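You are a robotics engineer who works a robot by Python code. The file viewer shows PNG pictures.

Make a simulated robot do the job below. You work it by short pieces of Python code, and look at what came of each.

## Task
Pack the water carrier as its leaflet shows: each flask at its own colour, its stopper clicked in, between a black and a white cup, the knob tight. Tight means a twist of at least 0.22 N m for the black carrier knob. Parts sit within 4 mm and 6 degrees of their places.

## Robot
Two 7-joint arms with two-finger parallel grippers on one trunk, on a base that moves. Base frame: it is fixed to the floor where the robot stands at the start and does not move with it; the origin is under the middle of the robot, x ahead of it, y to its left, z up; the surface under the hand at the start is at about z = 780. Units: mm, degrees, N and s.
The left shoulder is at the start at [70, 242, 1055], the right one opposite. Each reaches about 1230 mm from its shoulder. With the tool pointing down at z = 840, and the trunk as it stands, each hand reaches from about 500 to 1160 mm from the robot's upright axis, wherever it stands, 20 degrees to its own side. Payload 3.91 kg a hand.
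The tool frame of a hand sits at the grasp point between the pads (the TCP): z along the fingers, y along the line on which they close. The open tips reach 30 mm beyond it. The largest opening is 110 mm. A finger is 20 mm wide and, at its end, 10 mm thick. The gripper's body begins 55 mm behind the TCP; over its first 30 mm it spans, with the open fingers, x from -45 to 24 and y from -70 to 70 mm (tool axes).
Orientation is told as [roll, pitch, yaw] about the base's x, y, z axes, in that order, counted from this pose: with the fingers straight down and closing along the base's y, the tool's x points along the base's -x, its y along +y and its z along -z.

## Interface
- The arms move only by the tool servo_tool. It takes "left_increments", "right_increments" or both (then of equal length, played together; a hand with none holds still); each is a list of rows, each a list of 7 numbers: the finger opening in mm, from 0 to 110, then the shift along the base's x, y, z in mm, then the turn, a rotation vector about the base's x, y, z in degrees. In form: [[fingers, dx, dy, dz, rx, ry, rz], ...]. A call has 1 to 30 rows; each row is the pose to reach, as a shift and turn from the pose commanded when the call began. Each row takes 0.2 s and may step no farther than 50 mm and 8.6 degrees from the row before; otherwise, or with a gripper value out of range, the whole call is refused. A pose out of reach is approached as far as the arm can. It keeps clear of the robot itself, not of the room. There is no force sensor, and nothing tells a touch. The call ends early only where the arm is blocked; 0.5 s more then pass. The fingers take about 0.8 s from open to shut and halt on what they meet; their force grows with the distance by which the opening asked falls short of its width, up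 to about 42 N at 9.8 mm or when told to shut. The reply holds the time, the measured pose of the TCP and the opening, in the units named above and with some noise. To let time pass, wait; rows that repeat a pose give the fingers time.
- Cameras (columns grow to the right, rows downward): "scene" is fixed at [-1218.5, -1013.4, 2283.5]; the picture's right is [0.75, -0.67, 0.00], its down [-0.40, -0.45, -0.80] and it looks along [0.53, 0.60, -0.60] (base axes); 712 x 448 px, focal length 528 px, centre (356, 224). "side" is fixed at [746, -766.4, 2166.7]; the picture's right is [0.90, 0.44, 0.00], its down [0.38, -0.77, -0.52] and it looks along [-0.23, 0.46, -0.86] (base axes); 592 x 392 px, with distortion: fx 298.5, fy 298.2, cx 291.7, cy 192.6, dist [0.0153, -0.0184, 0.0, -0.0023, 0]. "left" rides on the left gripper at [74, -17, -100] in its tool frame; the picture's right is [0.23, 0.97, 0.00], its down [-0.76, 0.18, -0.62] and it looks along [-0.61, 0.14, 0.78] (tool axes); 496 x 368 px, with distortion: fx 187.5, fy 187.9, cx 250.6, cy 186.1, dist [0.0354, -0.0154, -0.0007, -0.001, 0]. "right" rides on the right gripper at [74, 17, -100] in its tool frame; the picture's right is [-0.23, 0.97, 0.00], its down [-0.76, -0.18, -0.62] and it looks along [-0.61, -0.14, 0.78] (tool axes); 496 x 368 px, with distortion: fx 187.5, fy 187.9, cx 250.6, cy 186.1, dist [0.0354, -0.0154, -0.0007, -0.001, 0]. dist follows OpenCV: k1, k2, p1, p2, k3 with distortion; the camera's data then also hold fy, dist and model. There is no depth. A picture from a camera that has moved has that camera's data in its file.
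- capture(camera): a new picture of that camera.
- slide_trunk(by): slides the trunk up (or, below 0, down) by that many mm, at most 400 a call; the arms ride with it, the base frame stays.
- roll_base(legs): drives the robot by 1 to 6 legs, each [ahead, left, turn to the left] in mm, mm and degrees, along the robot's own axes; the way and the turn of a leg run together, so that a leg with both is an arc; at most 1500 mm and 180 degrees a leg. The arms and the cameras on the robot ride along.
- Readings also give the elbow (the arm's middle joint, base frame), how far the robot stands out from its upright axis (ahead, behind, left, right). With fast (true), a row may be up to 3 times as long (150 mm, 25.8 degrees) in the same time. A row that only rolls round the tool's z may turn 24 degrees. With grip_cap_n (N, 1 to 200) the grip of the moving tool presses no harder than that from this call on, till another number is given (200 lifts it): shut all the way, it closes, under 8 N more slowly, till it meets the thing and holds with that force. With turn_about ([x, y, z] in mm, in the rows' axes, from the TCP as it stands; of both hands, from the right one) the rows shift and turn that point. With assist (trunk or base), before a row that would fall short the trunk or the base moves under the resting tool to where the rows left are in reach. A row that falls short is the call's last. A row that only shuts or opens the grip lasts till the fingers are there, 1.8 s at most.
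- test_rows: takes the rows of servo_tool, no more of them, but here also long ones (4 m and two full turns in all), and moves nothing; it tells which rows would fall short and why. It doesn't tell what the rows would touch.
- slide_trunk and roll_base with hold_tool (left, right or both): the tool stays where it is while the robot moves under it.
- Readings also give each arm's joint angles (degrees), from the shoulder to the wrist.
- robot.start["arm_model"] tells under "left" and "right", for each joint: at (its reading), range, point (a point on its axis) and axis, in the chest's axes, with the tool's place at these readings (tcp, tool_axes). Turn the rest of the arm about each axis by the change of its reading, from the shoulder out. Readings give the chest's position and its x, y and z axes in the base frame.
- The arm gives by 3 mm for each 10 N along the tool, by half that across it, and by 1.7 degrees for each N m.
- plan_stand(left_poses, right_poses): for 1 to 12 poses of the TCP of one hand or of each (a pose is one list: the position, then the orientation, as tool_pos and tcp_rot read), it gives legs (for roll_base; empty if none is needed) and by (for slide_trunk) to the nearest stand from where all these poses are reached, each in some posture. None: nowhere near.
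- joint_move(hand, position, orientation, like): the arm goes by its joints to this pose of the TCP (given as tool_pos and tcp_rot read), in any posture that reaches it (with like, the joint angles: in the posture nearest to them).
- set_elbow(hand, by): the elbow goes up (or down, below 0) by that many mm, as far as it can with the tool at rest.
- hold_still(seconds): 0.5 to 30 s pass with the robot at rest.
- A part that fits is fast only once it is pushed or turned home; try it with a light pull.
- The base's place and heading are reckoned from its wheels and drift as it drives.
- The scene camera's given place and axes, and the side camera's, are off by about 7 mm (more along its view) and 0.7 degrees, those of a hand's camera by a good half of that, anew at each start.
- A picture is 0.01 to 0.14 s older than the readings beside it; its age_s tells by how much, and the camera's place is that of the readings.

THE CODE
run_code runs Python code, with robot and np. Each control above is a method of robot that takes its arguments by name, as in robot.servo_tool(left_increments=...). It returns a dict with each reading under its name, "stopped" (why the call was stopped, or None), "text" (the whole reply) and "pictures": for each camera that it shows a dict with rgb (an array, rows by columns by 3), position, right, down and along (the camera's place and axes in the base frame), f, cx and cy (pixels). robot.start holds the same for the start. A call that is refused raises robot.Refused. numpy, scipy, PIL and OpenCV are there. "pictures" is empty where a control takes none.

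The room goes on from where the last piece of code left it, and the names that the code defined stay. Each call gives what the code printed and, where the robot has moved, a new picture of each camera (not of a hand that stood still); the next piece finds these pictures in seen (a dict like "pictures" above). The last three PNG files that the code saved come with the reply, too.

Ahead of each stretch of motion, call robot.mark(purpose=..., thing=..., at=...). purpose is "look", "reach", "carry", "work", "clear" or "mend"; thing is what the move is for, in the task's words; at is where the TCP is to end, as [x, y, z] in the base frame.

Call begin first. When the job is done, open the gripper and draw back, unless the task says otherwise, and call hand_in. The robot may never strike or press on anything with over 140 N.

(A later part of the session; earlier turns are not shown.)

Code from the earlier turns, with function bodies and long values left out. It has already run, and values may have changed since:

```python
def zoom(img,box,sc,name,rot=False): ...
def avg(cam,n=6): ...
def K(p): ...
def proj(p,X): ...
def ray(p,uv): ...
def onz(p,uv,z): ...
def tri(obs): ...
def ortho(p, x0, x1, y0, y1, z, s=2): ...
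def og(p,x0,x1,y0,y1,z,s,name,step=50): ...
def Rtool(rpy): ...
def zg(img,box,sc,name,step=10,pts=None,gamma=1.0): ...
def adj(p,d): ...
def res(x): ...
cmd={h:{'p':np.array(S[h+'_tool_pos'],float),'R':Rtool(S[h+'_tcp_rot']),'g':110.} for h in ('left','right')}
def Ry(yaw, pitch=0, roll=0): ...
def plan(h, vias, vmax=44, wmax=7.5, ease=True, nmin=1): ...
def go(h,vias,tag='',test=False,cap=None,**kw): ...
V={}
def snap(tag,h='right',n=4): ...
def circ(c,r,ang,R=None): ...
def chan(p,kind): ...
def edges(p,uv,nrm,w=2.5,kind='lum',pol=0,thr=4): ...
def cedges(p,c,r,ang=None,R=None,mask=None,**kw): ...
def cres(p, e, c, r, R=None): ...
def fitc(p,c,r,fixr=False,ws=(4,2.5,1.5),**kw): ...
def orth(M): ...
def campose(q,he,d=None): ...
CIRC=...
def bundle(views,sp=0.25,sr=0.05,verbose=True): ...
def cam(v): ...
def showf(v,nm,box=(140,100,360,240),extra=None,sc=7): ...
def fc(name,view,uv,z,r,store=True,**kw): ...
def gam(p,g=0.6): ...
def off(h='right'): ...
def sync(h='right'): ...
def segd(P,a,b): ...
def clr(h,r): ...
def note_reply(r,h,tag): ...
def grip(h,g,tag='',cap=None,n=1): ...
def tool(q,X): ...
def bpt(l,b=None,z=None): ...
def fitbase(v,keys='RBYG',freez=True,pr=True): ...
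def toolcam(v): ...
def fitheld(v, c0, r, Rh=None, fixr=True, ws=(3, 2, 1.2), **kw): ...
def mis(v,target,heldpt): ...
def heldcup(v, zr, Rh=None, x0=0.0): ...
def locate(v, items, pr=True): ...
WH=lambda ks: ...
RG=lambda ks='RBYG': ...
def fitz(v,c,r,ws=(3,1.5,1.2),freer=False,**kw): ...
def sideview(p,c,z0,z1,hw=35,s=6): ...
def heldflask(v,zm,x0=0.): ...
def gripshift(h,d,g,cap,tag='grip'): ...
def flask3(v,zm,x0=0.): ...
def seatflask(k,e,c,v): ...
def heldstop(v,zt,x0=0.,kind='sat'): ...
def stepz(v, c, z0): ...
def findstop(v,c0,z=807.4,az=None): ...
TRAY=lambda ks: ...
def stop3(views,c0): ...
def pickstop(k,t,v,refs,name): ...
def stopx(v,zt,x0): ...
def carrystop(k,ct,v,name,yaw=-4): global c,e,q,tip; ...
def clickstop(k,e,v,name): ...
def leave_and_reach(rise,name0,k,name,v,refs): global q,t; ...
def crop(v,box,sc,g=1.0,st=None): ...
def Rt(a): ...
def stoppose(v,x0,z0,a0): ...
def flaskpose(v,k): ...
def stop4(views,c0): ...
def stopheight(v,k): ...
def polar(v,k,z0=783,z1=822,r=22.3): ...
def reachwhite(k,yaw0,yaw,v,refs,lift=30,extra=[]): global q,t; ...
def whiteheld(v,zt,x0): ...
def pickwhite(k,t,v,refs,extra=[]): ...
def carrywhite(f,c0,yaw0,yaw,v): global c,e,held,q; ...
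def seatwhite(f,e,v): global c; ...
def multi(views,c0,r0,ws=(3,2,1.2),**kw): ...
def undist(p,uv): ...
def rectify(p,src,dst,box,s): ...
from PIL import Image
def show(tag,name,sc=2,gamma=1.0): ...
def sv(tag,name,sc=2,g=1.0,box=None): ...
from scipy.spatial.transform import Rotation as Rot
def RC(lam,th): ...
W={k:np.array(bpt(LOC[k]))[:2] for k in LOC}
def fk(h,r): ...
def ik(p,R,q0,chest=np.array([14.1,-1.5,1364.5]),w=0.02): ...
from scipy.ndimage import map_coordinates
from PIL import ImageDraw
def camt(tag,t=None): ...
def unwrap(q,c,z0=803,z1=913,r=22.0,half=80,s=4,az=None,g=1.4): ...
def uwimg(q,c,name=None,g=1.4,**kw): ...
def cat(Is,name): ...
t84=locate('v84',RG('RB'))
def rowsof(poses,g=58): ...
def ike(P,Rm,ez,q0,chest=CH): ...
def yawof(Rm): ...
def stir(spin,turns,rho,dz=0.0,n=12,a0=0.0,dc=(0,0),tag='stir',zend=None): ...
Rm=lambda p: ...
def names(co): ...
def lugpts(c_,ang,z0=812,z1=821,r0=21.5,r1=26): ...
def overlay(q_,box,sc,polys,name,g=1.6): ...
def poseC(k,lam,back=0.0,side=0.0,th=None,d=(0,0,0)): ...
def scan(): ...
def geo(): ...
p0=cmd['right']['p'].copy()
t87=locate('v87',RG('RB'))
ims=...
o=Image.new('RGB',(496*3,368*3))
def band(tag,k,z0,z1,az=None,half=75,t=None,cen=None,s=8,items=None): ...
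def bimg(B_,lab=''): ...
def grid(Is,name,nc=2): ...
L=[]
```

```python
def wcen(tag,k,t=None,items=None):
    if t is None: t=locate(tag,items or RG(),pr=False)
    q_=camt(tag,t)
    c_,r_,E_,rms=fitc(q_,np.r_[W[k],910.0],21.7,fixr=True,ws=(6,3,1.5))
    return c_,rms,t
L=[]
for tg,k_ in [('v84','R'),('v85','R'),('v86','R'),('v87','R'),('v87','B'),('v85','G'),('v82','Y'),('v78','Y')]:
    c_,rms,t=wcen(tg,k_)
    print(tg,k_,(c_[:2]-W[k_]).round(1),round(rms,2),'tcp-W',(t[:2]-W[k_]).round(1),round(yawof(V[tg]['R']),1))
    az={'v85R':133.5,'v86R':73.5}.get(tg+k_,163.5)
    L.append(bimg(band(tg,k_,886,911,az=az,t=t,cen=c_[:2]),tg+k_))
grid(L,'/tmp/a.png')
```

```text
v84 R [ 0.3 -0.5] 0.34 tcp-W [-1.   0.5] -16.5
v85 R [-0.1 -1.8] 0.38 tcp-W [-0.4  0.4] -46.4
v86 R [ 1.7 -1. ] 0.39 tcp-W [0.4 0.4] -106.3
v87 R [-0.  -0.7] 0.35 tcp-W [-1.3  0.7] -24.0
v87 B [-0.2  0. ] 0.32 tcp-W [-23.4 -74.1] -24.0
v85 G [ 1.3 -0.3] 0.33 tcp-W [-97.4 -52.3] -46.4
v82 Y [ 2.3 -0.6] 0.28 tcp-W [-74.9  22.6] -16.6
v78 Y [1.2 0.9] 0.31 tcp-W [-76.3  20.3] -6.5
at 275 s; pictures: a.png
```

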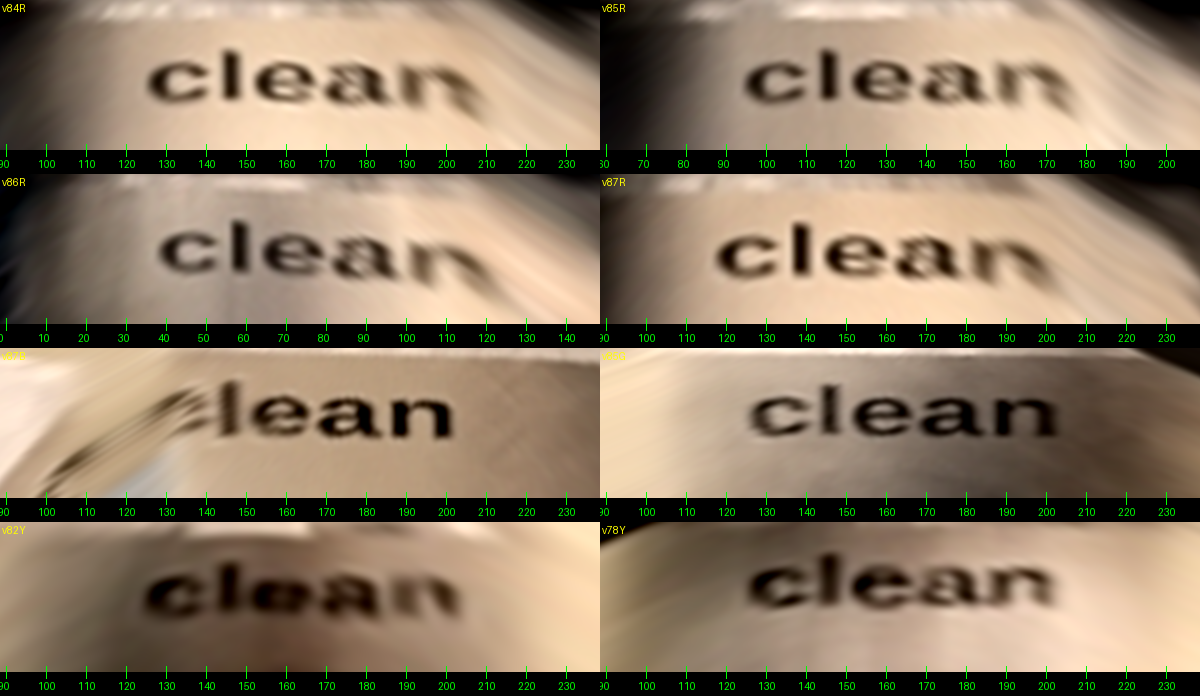

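```python
def scan2(cz,ez,th=38):
    ch=np.array([14.1,-1.5,cz-12]); out=[]
    q=np.array([75,85,-115,95,-60,50,-90.])
    for k,ls in [('R',[-100,-130,-150,-165,-183]),('B',[-196,-210,-225,-241])]:
        for lam in ls:
            P_,Q_=poseC(k,lam,th=th)
            if lam==-196: q=np.r_[q[:4],-150,40,90]
            q,e,el=ike(P_,Q_,ez,q,ch)
            print('  ',k,lam,q.round(0),round(e,1),el.round(0))
for cz,ez in [(1364,1330),(1364,1400),(1364,1450),(1250,1300),(1250,1380)]:
    print(cz,ez); scan2(cz,ez)
```

```text
1364 1330
   R -100 [  89.   82. -133.   89.  -36.   48. -110.] 0.0 [ 180. -772. 1330.]
   R -130 [  88.   88. -132.   98.  -41.   26.  -84.] 0.0 [ 120. -780. 1330.]
   R -150 [  90.   90. -135.  104.  -70.   12.  -42.] 0.0 [  97. -782. 1330.]
   R -165 [  87.   91. -132.  108. -136.   12.   36.] 0.0 [  93. -782. 1330.]
   R -183 [  98.   89. -144.  112. -165.   25.   80.] 0.0 [ 106. -781. 1330.]
   B -196 [  91.   80. -139.  118. -170.   44.  103.] 0.0 [ 196. -768. 1330.]
   B -210 [  90.   76. -139.  118. -166.   55.  114.] 0.0 [ 230. -759. 1330.]
   B -225 [  90.   72. -139.  118. -159.   65.  126.] 0.0 [ 268. -746. 1330.]
   B -241 [  90.   67. -138.  116. -149.   73.  137.] 0.0 [ 306. -730. 1330.]
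1364 1400
   R -100 [ 114.   70. -171.   89.  -11.   42. -128.] 0.0 [ 262. -747. 1400.]
   R -130 [ 125.   76. -180.   98.   -2.   21. -115.] 0.0 [ 201. -766. 1400.]
   R -150 [ 131.   78. -186.  104.   26.    5. -129.] 0.0 [ 178. -770. 1400.]
   R -165 [ 132.   78. -188.  108.  -25.   -9.  -66.] 0.0 [ 176. -771. 1400.]
   R -183 [ 127.   77. -183.  112.   -7.  -24.  -68.] 0.0 [ 191. -768. 1400.]
   B -196 [ 111.   68. -168.  118. -178.   42.  123.] 0.0 [ 283. -739. 1400.]
   B -210 [ 108.   64. -165.  118. -169.   52.  131.] 0.0 [ 316. -723. 1400.]
   B -225 [ 106.   60. -162.  118. -159.   60.  140.] 0.0 [ 351. -704. 1400.]
   B -241 [ 104.   56. -159.  116. -146.   65.  149.] 0.0 [ 383. -683. 1400.]
1364 1450
   R -100 [ 114.   55. -188.   89.   23.   44. -152.] 0.0 [ 370. -685. 1450.]
   R -130 [ 122.   64. -189.   98.   38.   25. -147.] 0.0 [ 291. -728. 1450.]
   R -150 [ 126.   66. -191.  104.   77.   16. -172.] 0.0 [ 265. -739. 1450.]
   R -165 [ 126.   67. -191.  108.  123.   18. -204.] 0.0 [ 263. -740. 1450.]
   R -183 [ 124.   65. -189.  112.  155.   28. -220.] 0.0 [ 278. -734. 1450.]
   B -196 [ 114.   55. -179.  118. -185.   43.  143.] 0.0 [ 368. -686. 1450.]
   B -210 [ 112.   52. -177.  118. -173.   50.  148.] 0.0 [ 398. -664. 1450.]
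   B -225 [ 110.   48. -174.  118. -160.   55.  155.] 0.0 [ 428. -640. 1450.]
   B -241 [ 109.   45. -172.  116. -145.   58.  162.] 0.0 [ 454. -616. 1450.]
1250 1300
   R -100 [ 147.   80. -186.   97.  -34.   50. -106.] 0.0 [ 154. -773. 1300.]
   R -130 [ 186.   81. -225.  106.  -41.   29.  -78.] 0.0 [  94. -779. 1300.]
   R -150 [ 202.   81. -240.  112.  -68.   16.  -37.] 0.0 [  70. -779. 1300.]
   R -165 [ 205.   80. -244.  116. -118.   15.   23.] 0.0 [  65. -779. 1300.]
   R -183 [ 198.   81. -237.  120. -150.   26.   70.] 0.0 [  76. -779. 1300.]
   B -196 [ 143.   79. -183.  126. -159.   45.   96.] 0.0 [ 164. -772. 1300.]
   B -210 [ 130.   77. -170.  127. -156.   56.  109.] 0.0 [ 198. -765. 1300.]
   B -225 [ 121.   73. -160.  126. -150.   66.  121.] 0.0 [ 237. -754. 1300.]
   B -241 [ 115.   69. -153.  124. -141.   75.  133.] 0.0 [ 277. -740. 1300.]
1250 1380
   R -100 [ 140.   66. -192.   97.  -10.   45. -124.] 0.0 [ 235. -739. 1380.]
   R -130 [ 155.   70. -205.  106.   -5.   24. -107.] 0.0 [ 172. -755. 1380.]
   R -150 [ 163.   71. -212.  112.   -4.    7.  -94.] 0.0 [ 148. -759. 1380.]
   R -165 [ 164.   72. -214.  116.    4.   -6.  -91.] 0.0 [ 143. -760. 1380.]
   R -183 [ 161.   71. -210.  120.    7.  -22.  -78.] 0.0 [ 155. -758. 1380.]
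   B -196 [ 139.   66. -187.  126. -167.   41.  116.] 0.0 [ 241. -737. 1380.]
   B -210 [ 133.   64. -181.  127. -160.   51.  125.] 0.0 [ 273. -725. 1380.]
   B -225 [ 128.   60. -175.  126. -150.   59.  134.] 0.0 [ 309. -709. 1380.]
   B -241 [ 124.   57. -169.  124. -139.   66.  144.] 0.0 [ 343. -690. 1380.]
at 275 s; pictures: none, as the robot has not moved
```

```python
for cz,ez in [(1200,1160),(1200,1100),(1250,1210)]:
    print(cz,ez); scan2(cz,ez,th=40)
print(robot.start['left_tool_pos'],robot.start['chest position'],robot.start['right_elbow'])
L=[]
for tg,k_ in [('v86','Y'),('v83','Y'),('v82','Y'),('v85','G'),('v86','G'),('v83','G'),('v20','Y'),('v21','Y')]:
    L.append(bimg(band(tg,k_,802,825,az=163.5),tg+k_))
grid(L,'/tmp/a.png')
t=locate('v13',RG('BYG'),pr=False); q_=camt('v13',t)
overlay(q_,(255,0,375,120),8,[(lugpts(W['Y'],-16.5)[4:],(0,255,0))],'/tmp/b.png')
```

```text
1200 1160
   R -100 [ 119.   94. -140.   98.  -52.   64.  -91.] 0.0 [  76. -782. 1160.]
   R -130 [ 100.  100. -122.  108.  -62.   44.  -62.] 0.0 [  12. -778. 1160.]
   R -150 [  98.  103. -121.  114.  -82.   33.  -29.] 0.0 [ -15. -774. 1160.]
   R -165 [  97.  104. -121.  119. -107.   30.    5.] 0.0 [ -22. -773. 1160.]
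   R -183 [  97.  103. -122.  123. -134.   37.   44.] 0.0 [ -14. -774. 1160.]
   B -196 [ 112.   94. -139.  129. -150.   53.   75.] 0.0 [  70. -782. 1160.]
   B -210 [ 176.   92. -203.  130. -152.   65.   90.] 0.0 [ 106. -781. 1160.]
   B -225 [ 250.   95. -277.  129. -150.   77.  105.] 0.0 [ 150. -776. 1160.]
   B -241 [ 260.  100. -286.  127. -145.   88.  118.] 0.0 [ 196. -768. 1160.]
1200 1100
   R -100 [ 147.  100. -161.   98.  -60.   71.  -87.] 0.0 [  57. -775. 1100.]
   R -130 [ 124.  105. -140.  108.  -70.   51.  -58.] 0.0 [  -7. -769. 1100.]
   R -150 [ 119.  108. -136.  114.  -87.   40.  -28.] 0.0 [ -35. -764. 1100.]
   R -165 [ 117.  109. -136.  119. -107.   38.    1.] 0.0 [ -44. -762. 1100.]
   R -183 [ 118.  108. -138.  123. -131.   43.   36.] 0.0 [ -37. -763. 1100.]
   B -196 [ 139.  101. -162.  129. -148.   57.   67.] 0.0 [  43. -774. 1100.]
   B -210 [ 158.   99. -182.  130. -152.   68.   83.] 0.0 [  78. -775. 1100.]
   B -225 [ 189.   98. -213.  129. -152.   81.   98.] 0.0 [ 122. -773. 1100.]
   B -241 [ 217.  101. -240.  127. -148.   92.  112.] 0.0 [ 169. -767. 1100.]
1250 1210
   R -100 [-32.  88.   4.  96. -49.  59. -96.] 0.0 [  98. -781. 1210.]
   R -130 [-79.  82.  51. 105. -58.  38. -67.] 0.0 [  35. -780. 1210.]
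   R -150 [-83.  79.  53. 112. -81.  27. -32.] 0.0 [   8. -778. 1210.]
   R -165 [ -83.   79.   53.  116. -112.   24.    9.] 0.0 [ 1.00e+00 -7.77e+02  1.21e+03]
   R -183 [ -83.   80.   51.  121. -142.   32.   52.] 0.0 [  11. -778. 1210.]
   B -196 [ -36.   88.    2.  126. -157.   50.   82.] 0.0 [  97. -781. 1210.]
   B -210 [  68.   87. -102.  127. -158.   62.   97.] 0.0 [ 133. -779. 1210.]
   B -225 [  80.   82. -114.  126. -154.   74.  110.] 0.0 [ 177. -772. 1210.]
   B -241 [  84.   78. -117.  124. -147.   84.  123.] 0.0 [ 221. -761. 1210.]
[847.4, 57.8, 1077.9] [10.6, -3.8, 1054.0] [238.7, -757.4, 1056.7]
at 275 s; pictures: a.png, b.png
```

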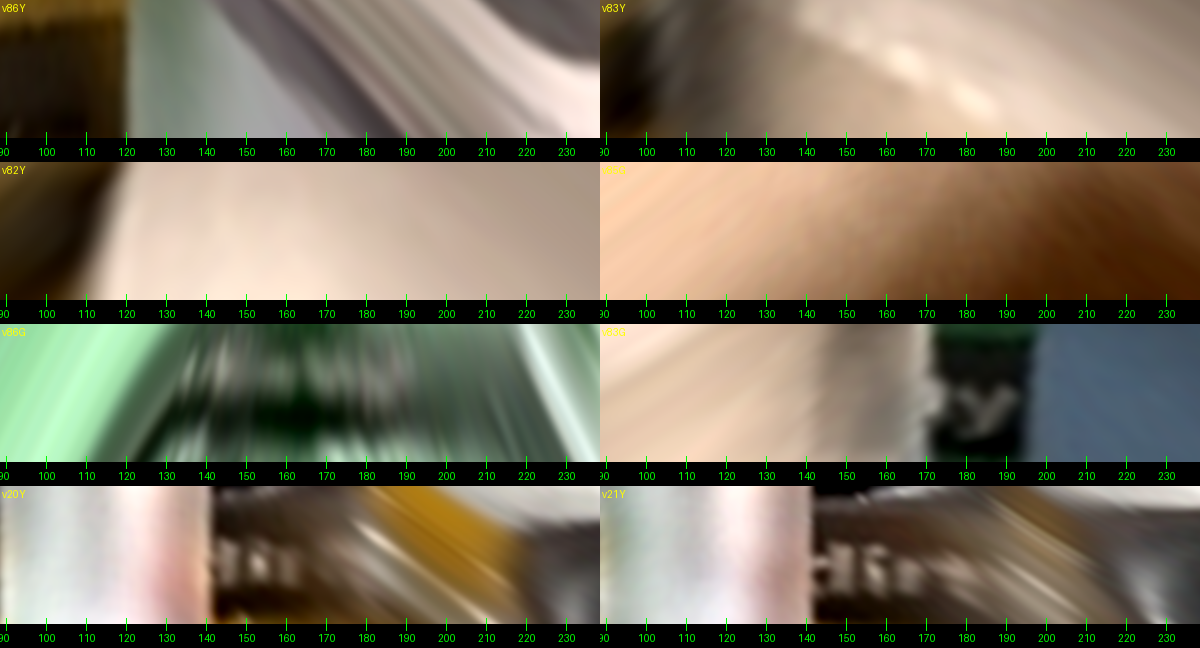

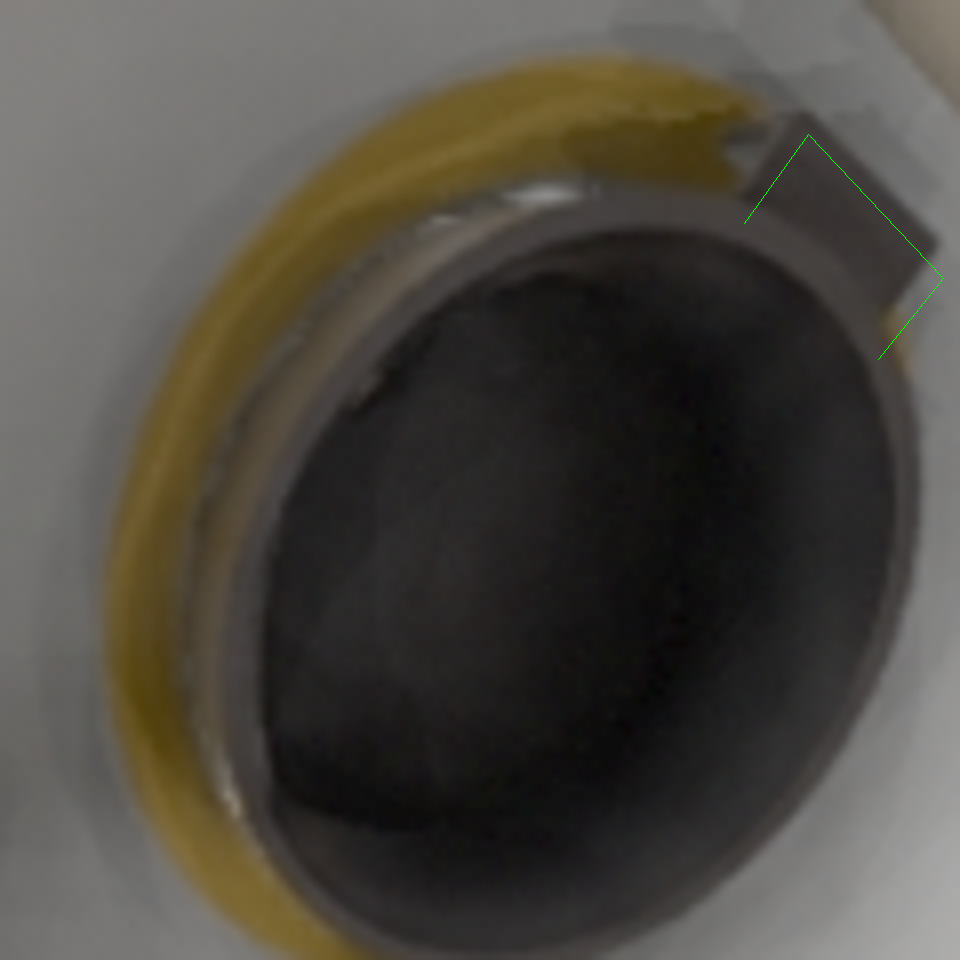

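```python
robot.mark(purpose='mend',thing='green stack: turn the cups so their handles point outward',at=[float(x) for x in poseC('G',-20.5)[0]])
grip('right',58,'open',cap=12)
PG,QG=poseC('G',-20.5)
pth=[(np.r_[W['R'],950],None,None),(np.r_[W['R']+[15,8],985],RC(-23,8),None),(np.r_[PG[:2]+[-15,-8],985],RC(-21,34),None),(PG+[0,0,118],QG,58)]
go('right',pth,'hoverG')
snap('v88'); t88=locate('v88',RG())
print('cmd',cmd['right']['p'].round(1))
sv('v88','/tmp/a.png',2.5,1.3)
```

```text
open t 275.4 pos [ 567.3 -628.9  891.4] err [-1.5  1.7 -1.6] rot [0.2, 0.0, -23.9] rerr [ 0.2 -0.1  0.1] w 58.1 J [  57   85  -86  107 -102   63 -131] elb [ 140 -778 1323] rod 297 chest 1363.3  
hoverG t 277.7 pos [ 681.2 -581.9  954.3] err [-0.7  1.6 -1. ] rot [0.0, 40.0, -20.5] rerr [-0. -0.  0.] w 58.1 J [  66   64  -84   80  -75  105 -144] elb [ 316 -714 1259] rod 338 chest 1365.6  
v88 shift [ 0.81 -0.24  0.57] tcp [ 682.01 -582.14  954.87] n 138 139 0.16
cmd [ 681.9 -583.5  955.3]
at 278 s; pictures: scene, right, side, a.png
```

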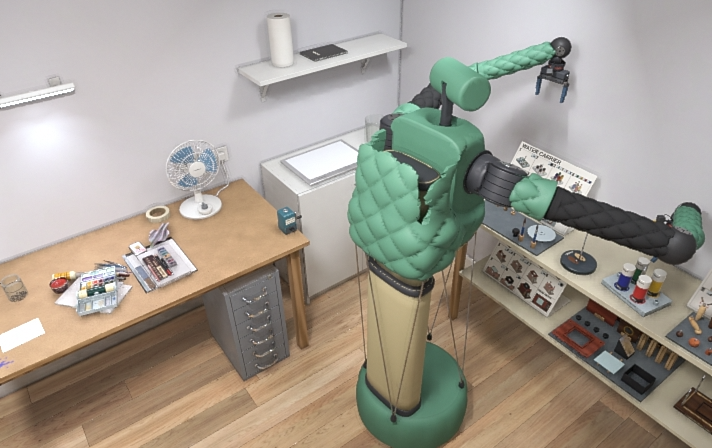

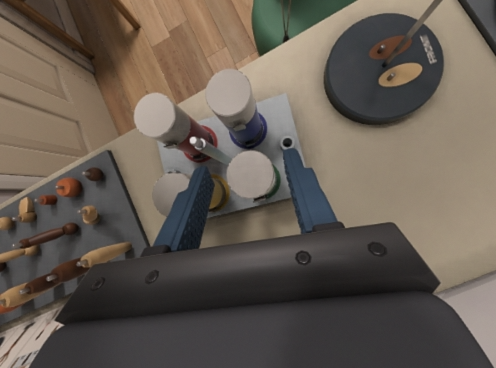

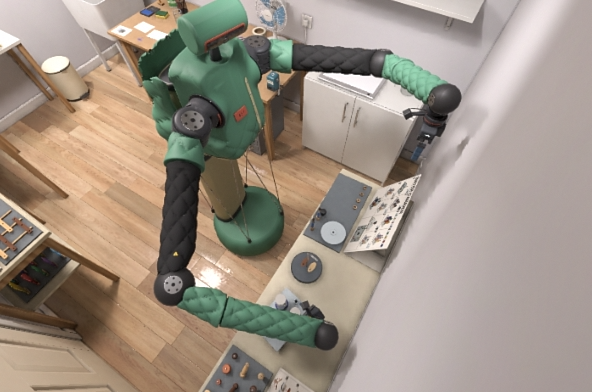

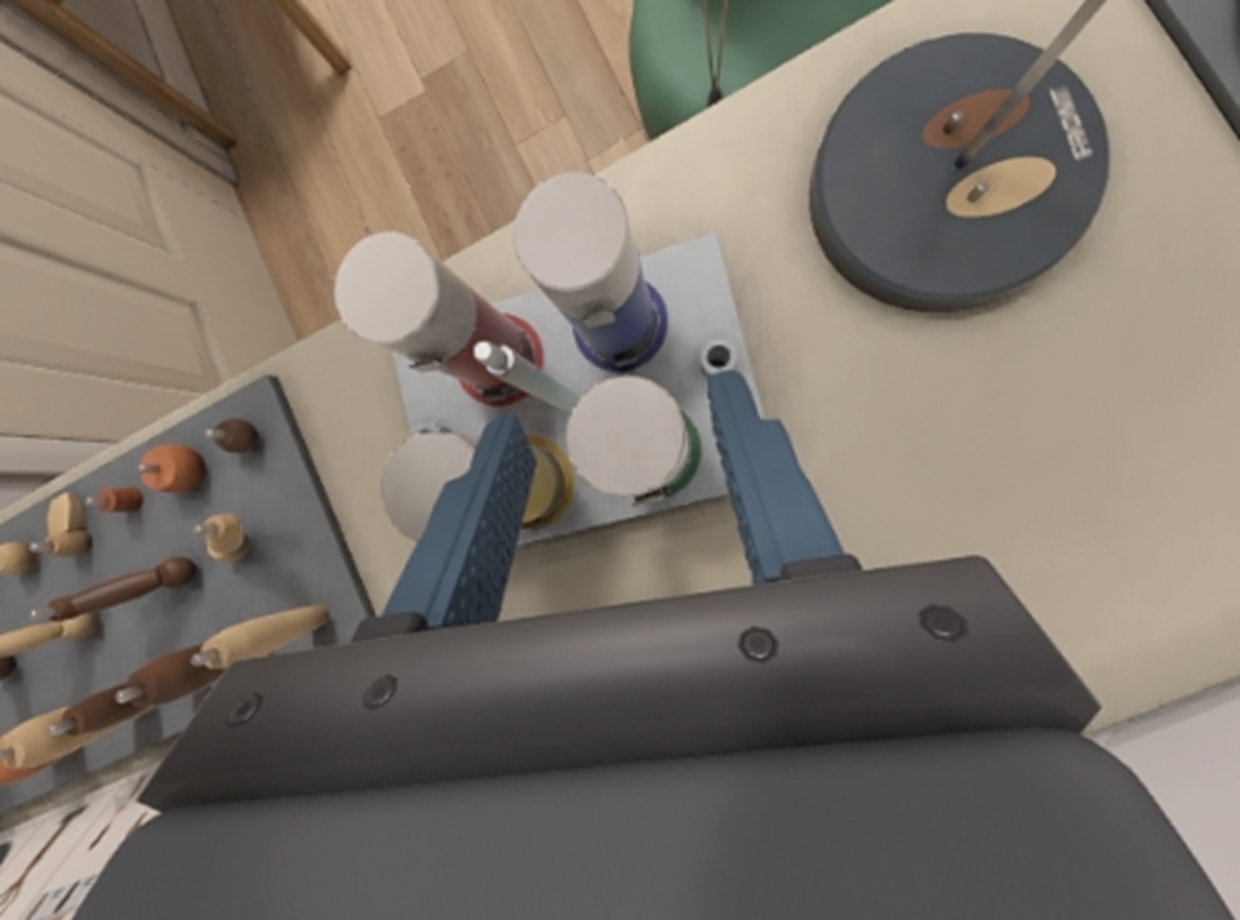

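```python
go('right',[(PG+[0,-0.7,0.5],QG,None)],'downG')
snap('v89'); t89=locate('v89',RG())
print('want',PG.round(1))
sv('v89','/tmp/a.png',2.5,1.3)
def sweeprows(k,l0,l1,g,side=0.0,d=(0,0,0),step=6.5,side1=None):
    n=max(2,int(np.ceil(abs(l1-l0)/step))+1); out=[]
    w_=np.ones(n); w_[0]=w_[-1]=0.5; s=np.cumsum(w_)/w_.sum()
    for x in s: out.append((*poseC(k,l0+(l1-l0)*x,side=side if side1 is None else side+(side1-side)*x,d=d),g))
    return out
def torows(poses):
    P0,R0=cmd['right']['p'],cmd['right']['R']
    return np.array([[g,*(P_-P0),*np.degrees(Rot.from_matrix(Q_@R0.T).as_rotvec())] for P_,Q_,g in poses],float).tolist()
def play(poses,tag,cap=None,test=False):
    rows=torows(poses)
    if test: print(len(rows),robot.test_rows(right_increments=rows)['text'][:400]); return
    r=robot.servo_tool(right_increments=rows,**({'grip_cap_n':cap} if cap else {}))
    cmd['right'].update(p=poses[-1][0].copy(),R=poses[-1][1].copy(),g=float(poses[-1][2]))
    note_reply(r,'right',tag)
    if r['stopped']: raise RuntimeError(r['stopped'])
play(sweeprows('G',-20.5,10,0),'t',test=True)
```

```text
downG t 279.0 pos [ 682.5 -584.4  837.2] err [ 0.6 -0.2 -0.6] rot [0.1, 40.2, -20.5] rerr [ 0.1  0.2 -0.1] w 58.1 J [  60   59  -86   71  -77   98 -150] elb [ 340 -685 1214] rod 305 chest 1363.0  
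v89 shift [-0.63  0.11 -0.56] tcp [ 681.87 -584.29  836.64] n 25 26 0.11
want [ 681.9 -583.5  837.3]
6 every row is in reach
at 279 s; pictures: scene, right, side, a.png
```

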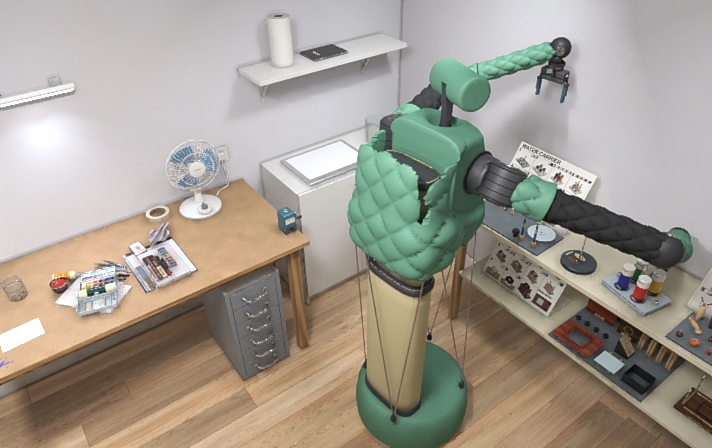

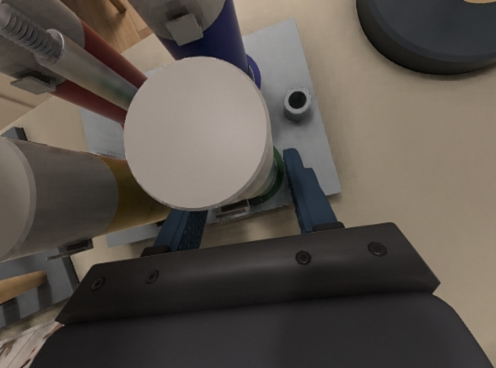

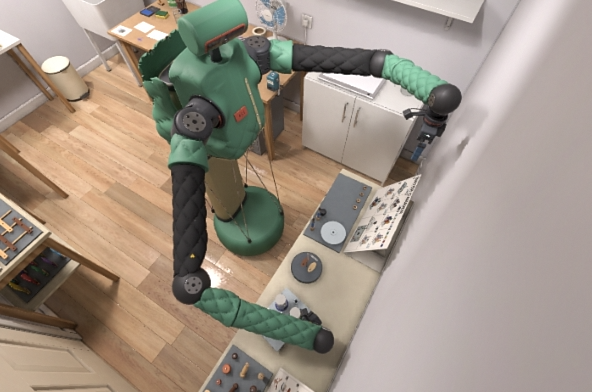

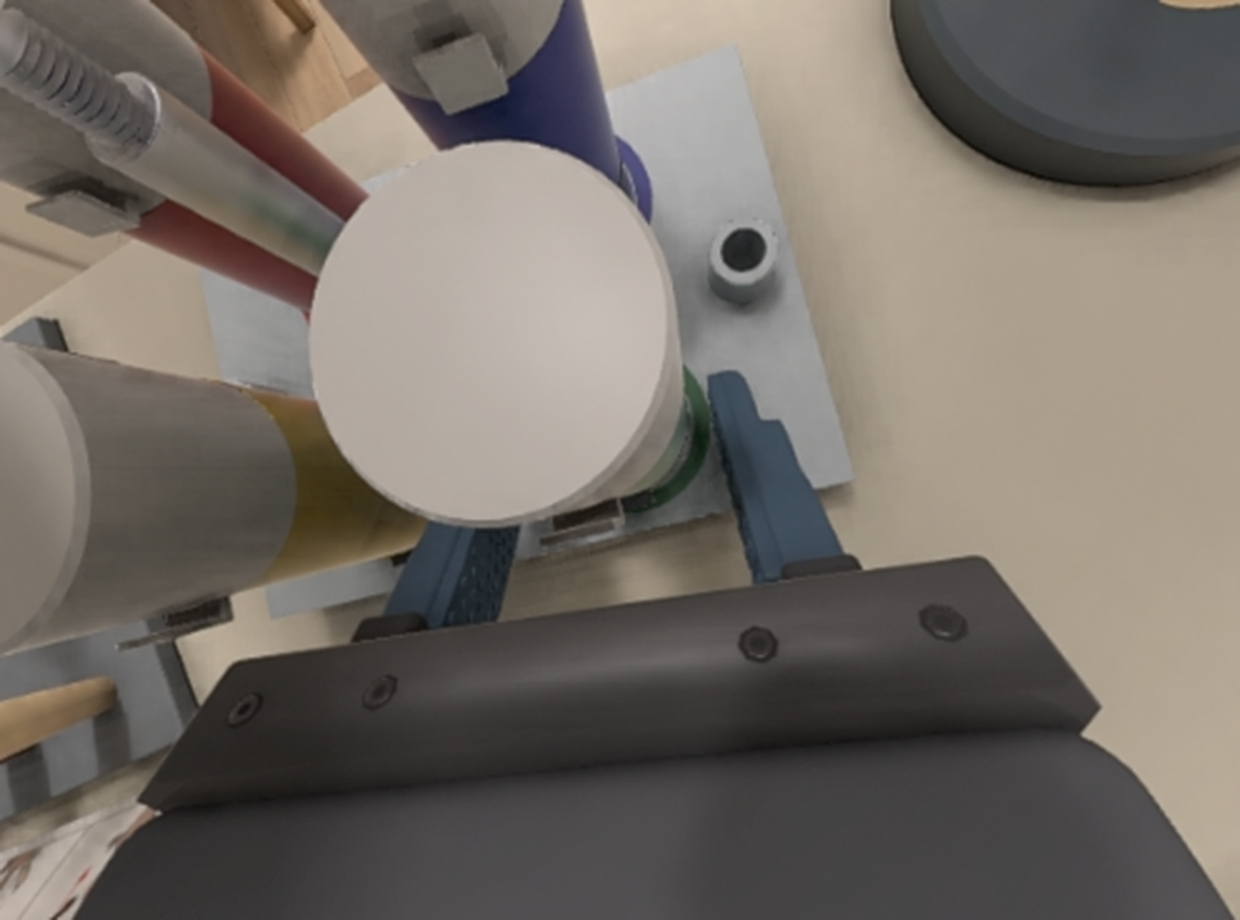

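```python
grip('right',0,'gripG',cap=12)
play(sweeprows('G',-20.5,10,0,d=(0,0,0.5)),'sweepG1')
snap('v90'); t90=locate('v90',RG())
sv('v90','/tmp/a.png',2.5,1.4)
```

```text
gripG t 280.5 pos [ 681.8 -583.5  838.2] err [-0.1  0.7  0.4] rot [0.1, 40.2, -20.5] rerr [ 0.1  0.2 -0.1] w 43.3 J [  60   59  -86   71  -77   98 -150] elb [ 340 -685 1214] rod 305 chest 1363.0  
sweepG1 t 282.5 pos [ 682.  -574.3  837.4] err [-0.8 -0.1 -0.4] rot [0.3, 40.2, 9.9] rerr [ 0.2  0.2 -0.3] w 43.2 J [  65   57  -93   76  -91  102 -170] elb [ 364 -677 1220] rod 252 chest 1362.5  
v90 shift [ 0.9   0.32 -0.08] tcp [ 682.9  -573.98  837.32] n 42 44 0.16
at 283 s; pictures: scene, right, side, a.png
```

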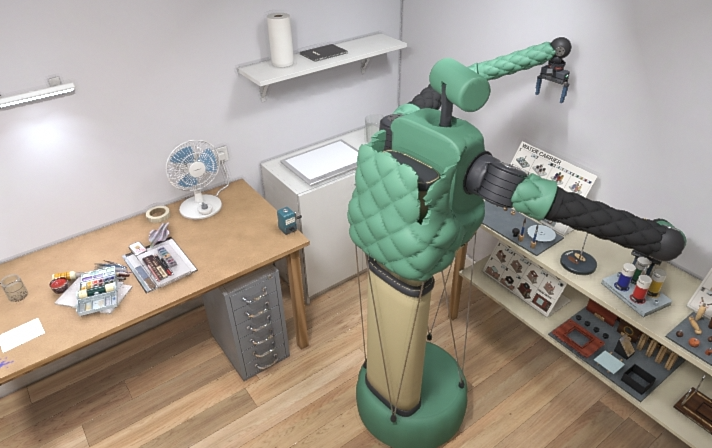

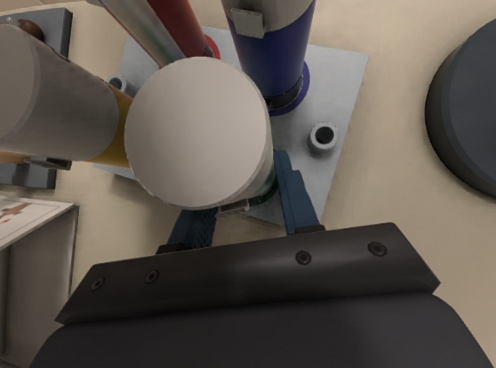

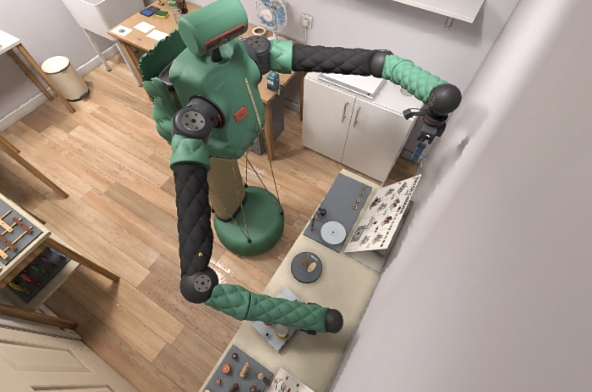

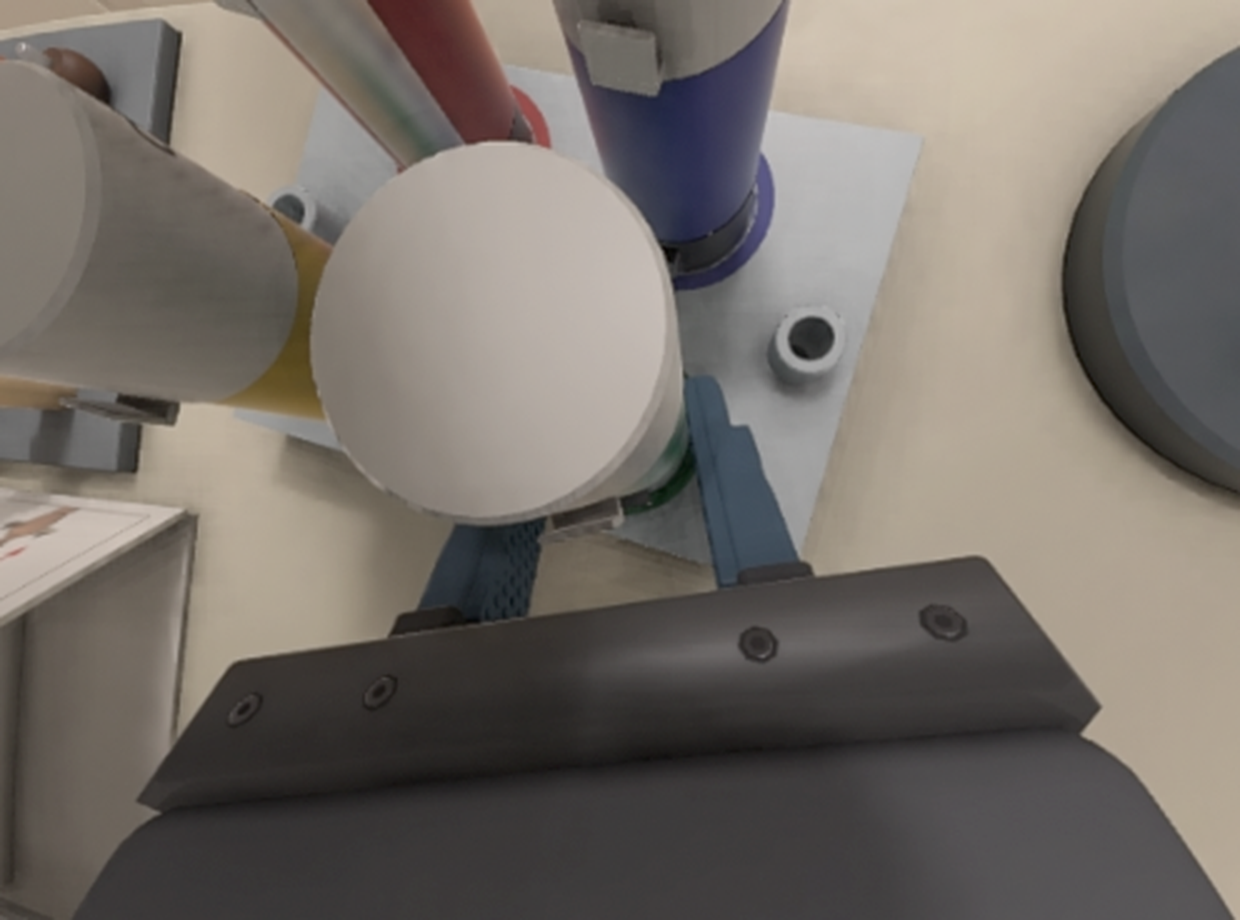

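```python
def stroke(k,l0,l1,gopen,side=0.0,d=(0,0,0.5),tag='stroke',lfrom=None):
    cur=(cmd['right']['p'].copy(),cmd['right']['R'].copy())
    back=sweeprows(k,l1 if lfrom is None else lfrom,l0,gopen,d=d,step=7.5,side1=side)
    poses=[(*cur,gopen)]+back+[(back[-1][0],back[-1][1],0)]+sweeprows(k,l0,l1,0,side=side,d=d)
    play(poses,tag,cap=12)
stroke('G',-20.5,10,54,tag='G2')
snap('v91'); t91=locate('v91',RG())
sv('v91','/tmp/a.png',2.5,1.4)
```

```text
G2 t 287.2 pos [ 682.  -573.3  836.7] err [-0.8  0.9 -1.1] rot [-0.1, 40.1, 9.8] rerr [-0.1  0.1 -0.1] w 43.4 J [  64   57  -92   76  -91  102 -170] elb [ 364 -677 1220] rod 251 chest 1363.5  
v91 shift [-0.28 -0.05 -0.74] tcp [ 681.72 -573.35  835.96] n 43 43 0.17
at 287 s; pictures: scene, side, a.png
```

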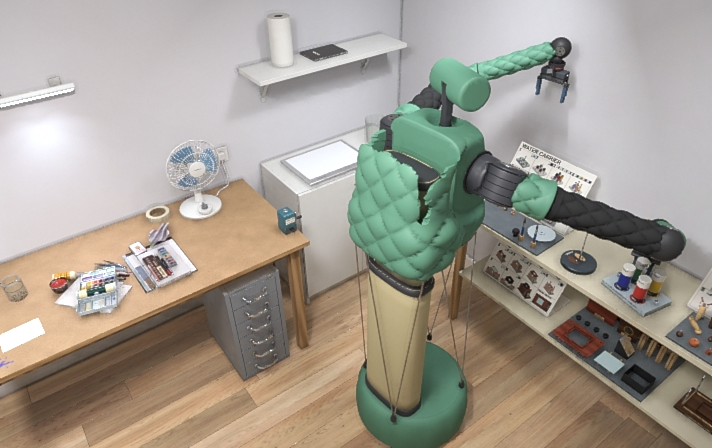

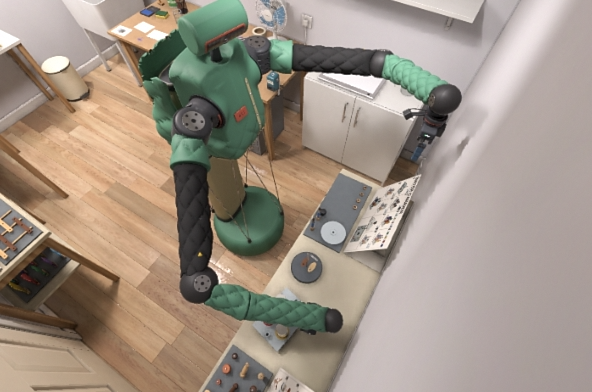

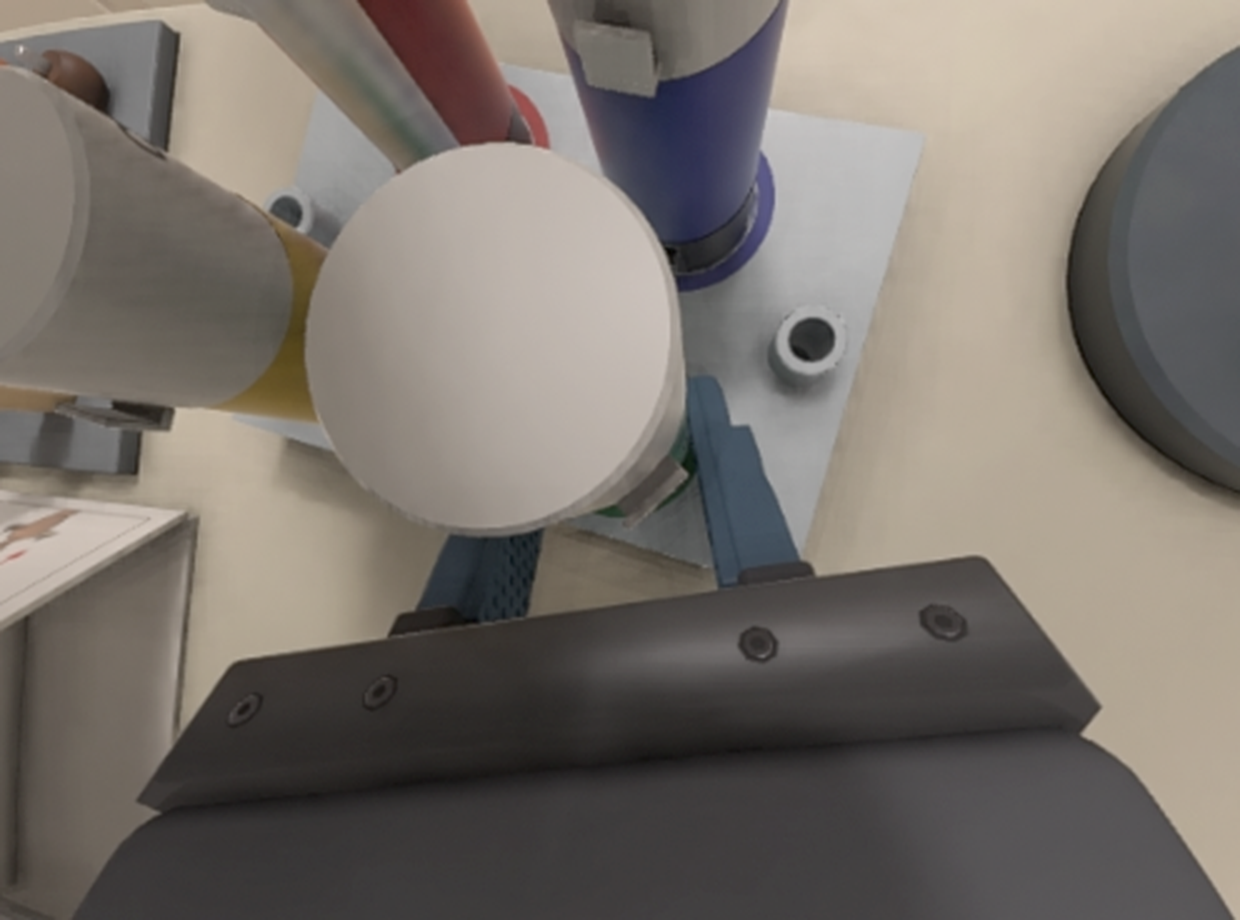

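```python
def clipview(tag,k,ang,t=None,items=None,z=(881.5,894),sc=10,half=26,cen=None,white=True,g=1.5,r1=26):
    if t is None: t=locate(tag,items or RG(),pr=False)
    q_=camt(tag,t)
    if cen is None:
        cen=fitc(q_,np.r_[W[k],910.0],21.7,fixr=True,ws=(8,4,1.5))[0][:2] if white else W[k]
    P_=lugpts(cen,ang,z[0],z[1],r1=r1); uv=np.asarray(proj(q_,np.array(P_))).mean(0).round().astype(int)
    box=(uv[0]-half,uv[1]-half,uv[0]+half,uv[1]+half)
    I=overlay(q_,box,sc,[(P_[:4],(255,255,0)),([P_[1],P_[5],P_[6],P_[2]],(0,255,0))],None,g=g)
    ImageDraw.Draw(I).text((3,3),f'{tag} {k} {ang} {(cen-W[k]).round(1)}',fill=(255,0,0)); return I
grid([clipview('v89','G',-16,t89),clipview('v90','G',14.5,t90),clipview('v91','G',45,t91),clipview('v89','B',-16.5,t89,cen=W['B']),clipview('v89','Y',-15.5,t89,cen=W['Y']+[1.5,0]),clipview('v88','R',-23.5,t88)],'/tmp/a.png',3)
```

```text
at 287 s; pictures: a.png
```

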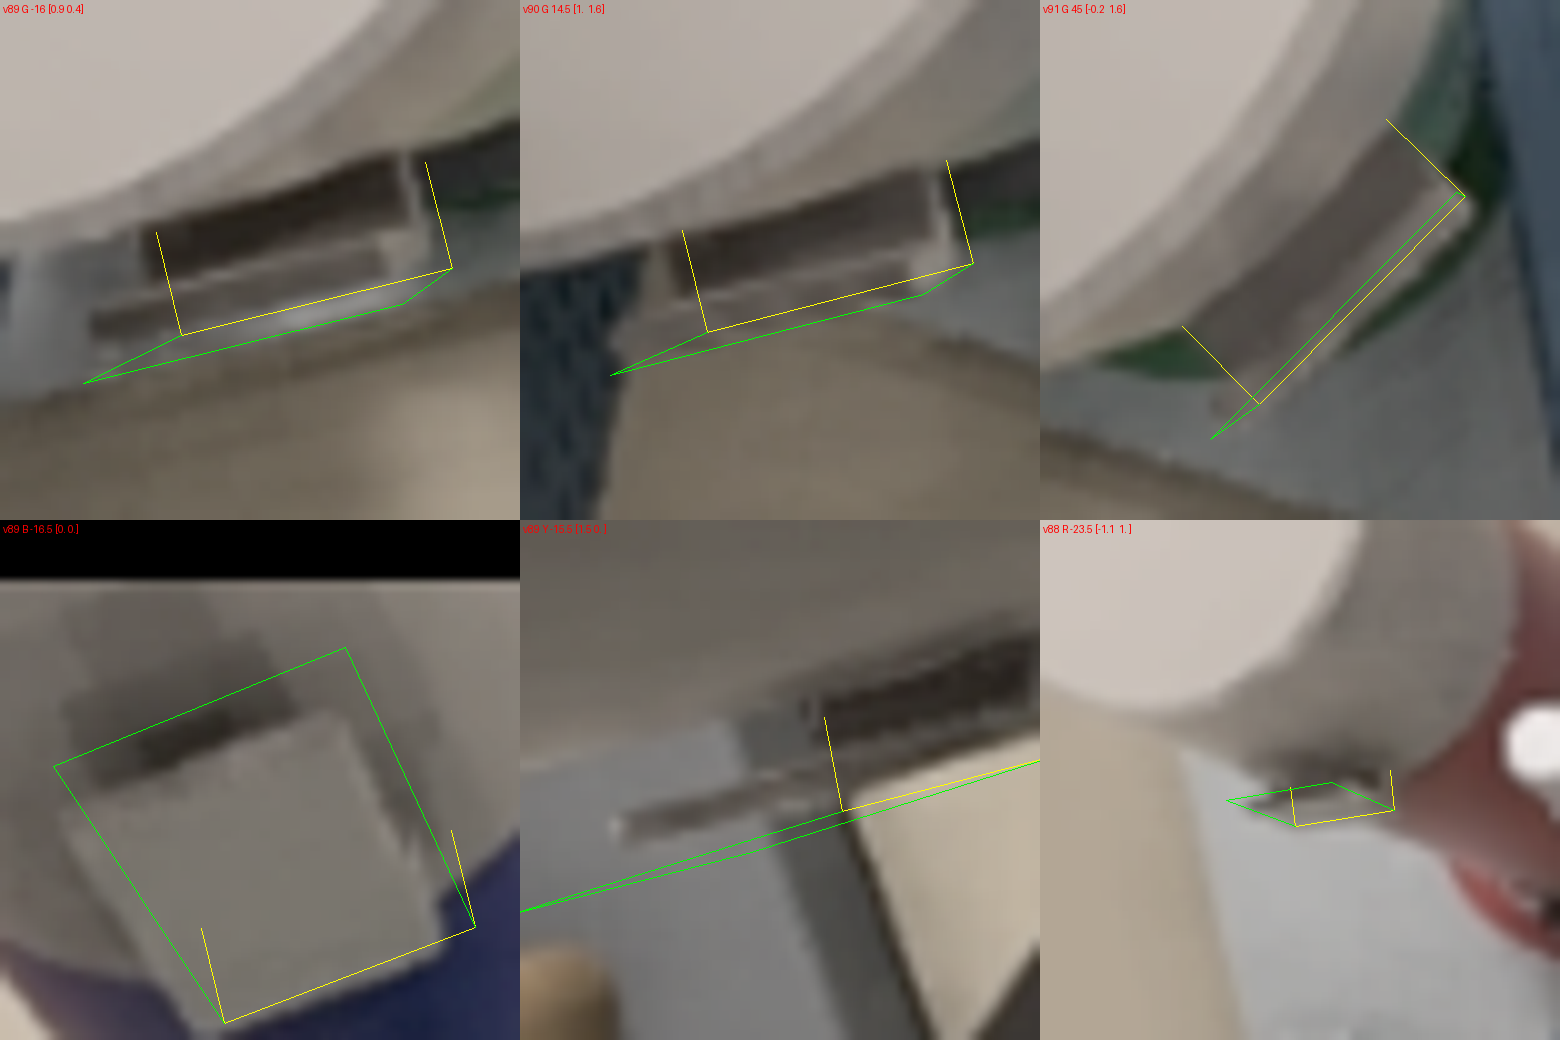

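```python
stroke('G',-21,10,59,side=1.0,tag='G3',lfrom=10)
snap('v92'); t92=locate('v92',RG())
sv('v92','/tmp/a.png',2.5,1.4)
grid([clipview('v92','G',73.5,t92,half=36,z=(880,891))],'/tmp/b.png',1)
```

```text
G3 t 291.9 pos [ 683.3 -571.4  837.6] err [ 0.7  1.8 -0.2] rot [0.3, 39.9, 10.3] rerr [ 0.2 -0.1  0.1] w 47.5 J [  64   57  -92   76  -91  102 -170] elb [ 365 -674 1220] rod 251 chest 1362.6  
v92 shift [-0.12 -0.52  0.09] tcp [ 683.18 -571.92  837.69] n 44 45 0.11
at 292 s; pictures: scene, right, side, a.png, b.png
```

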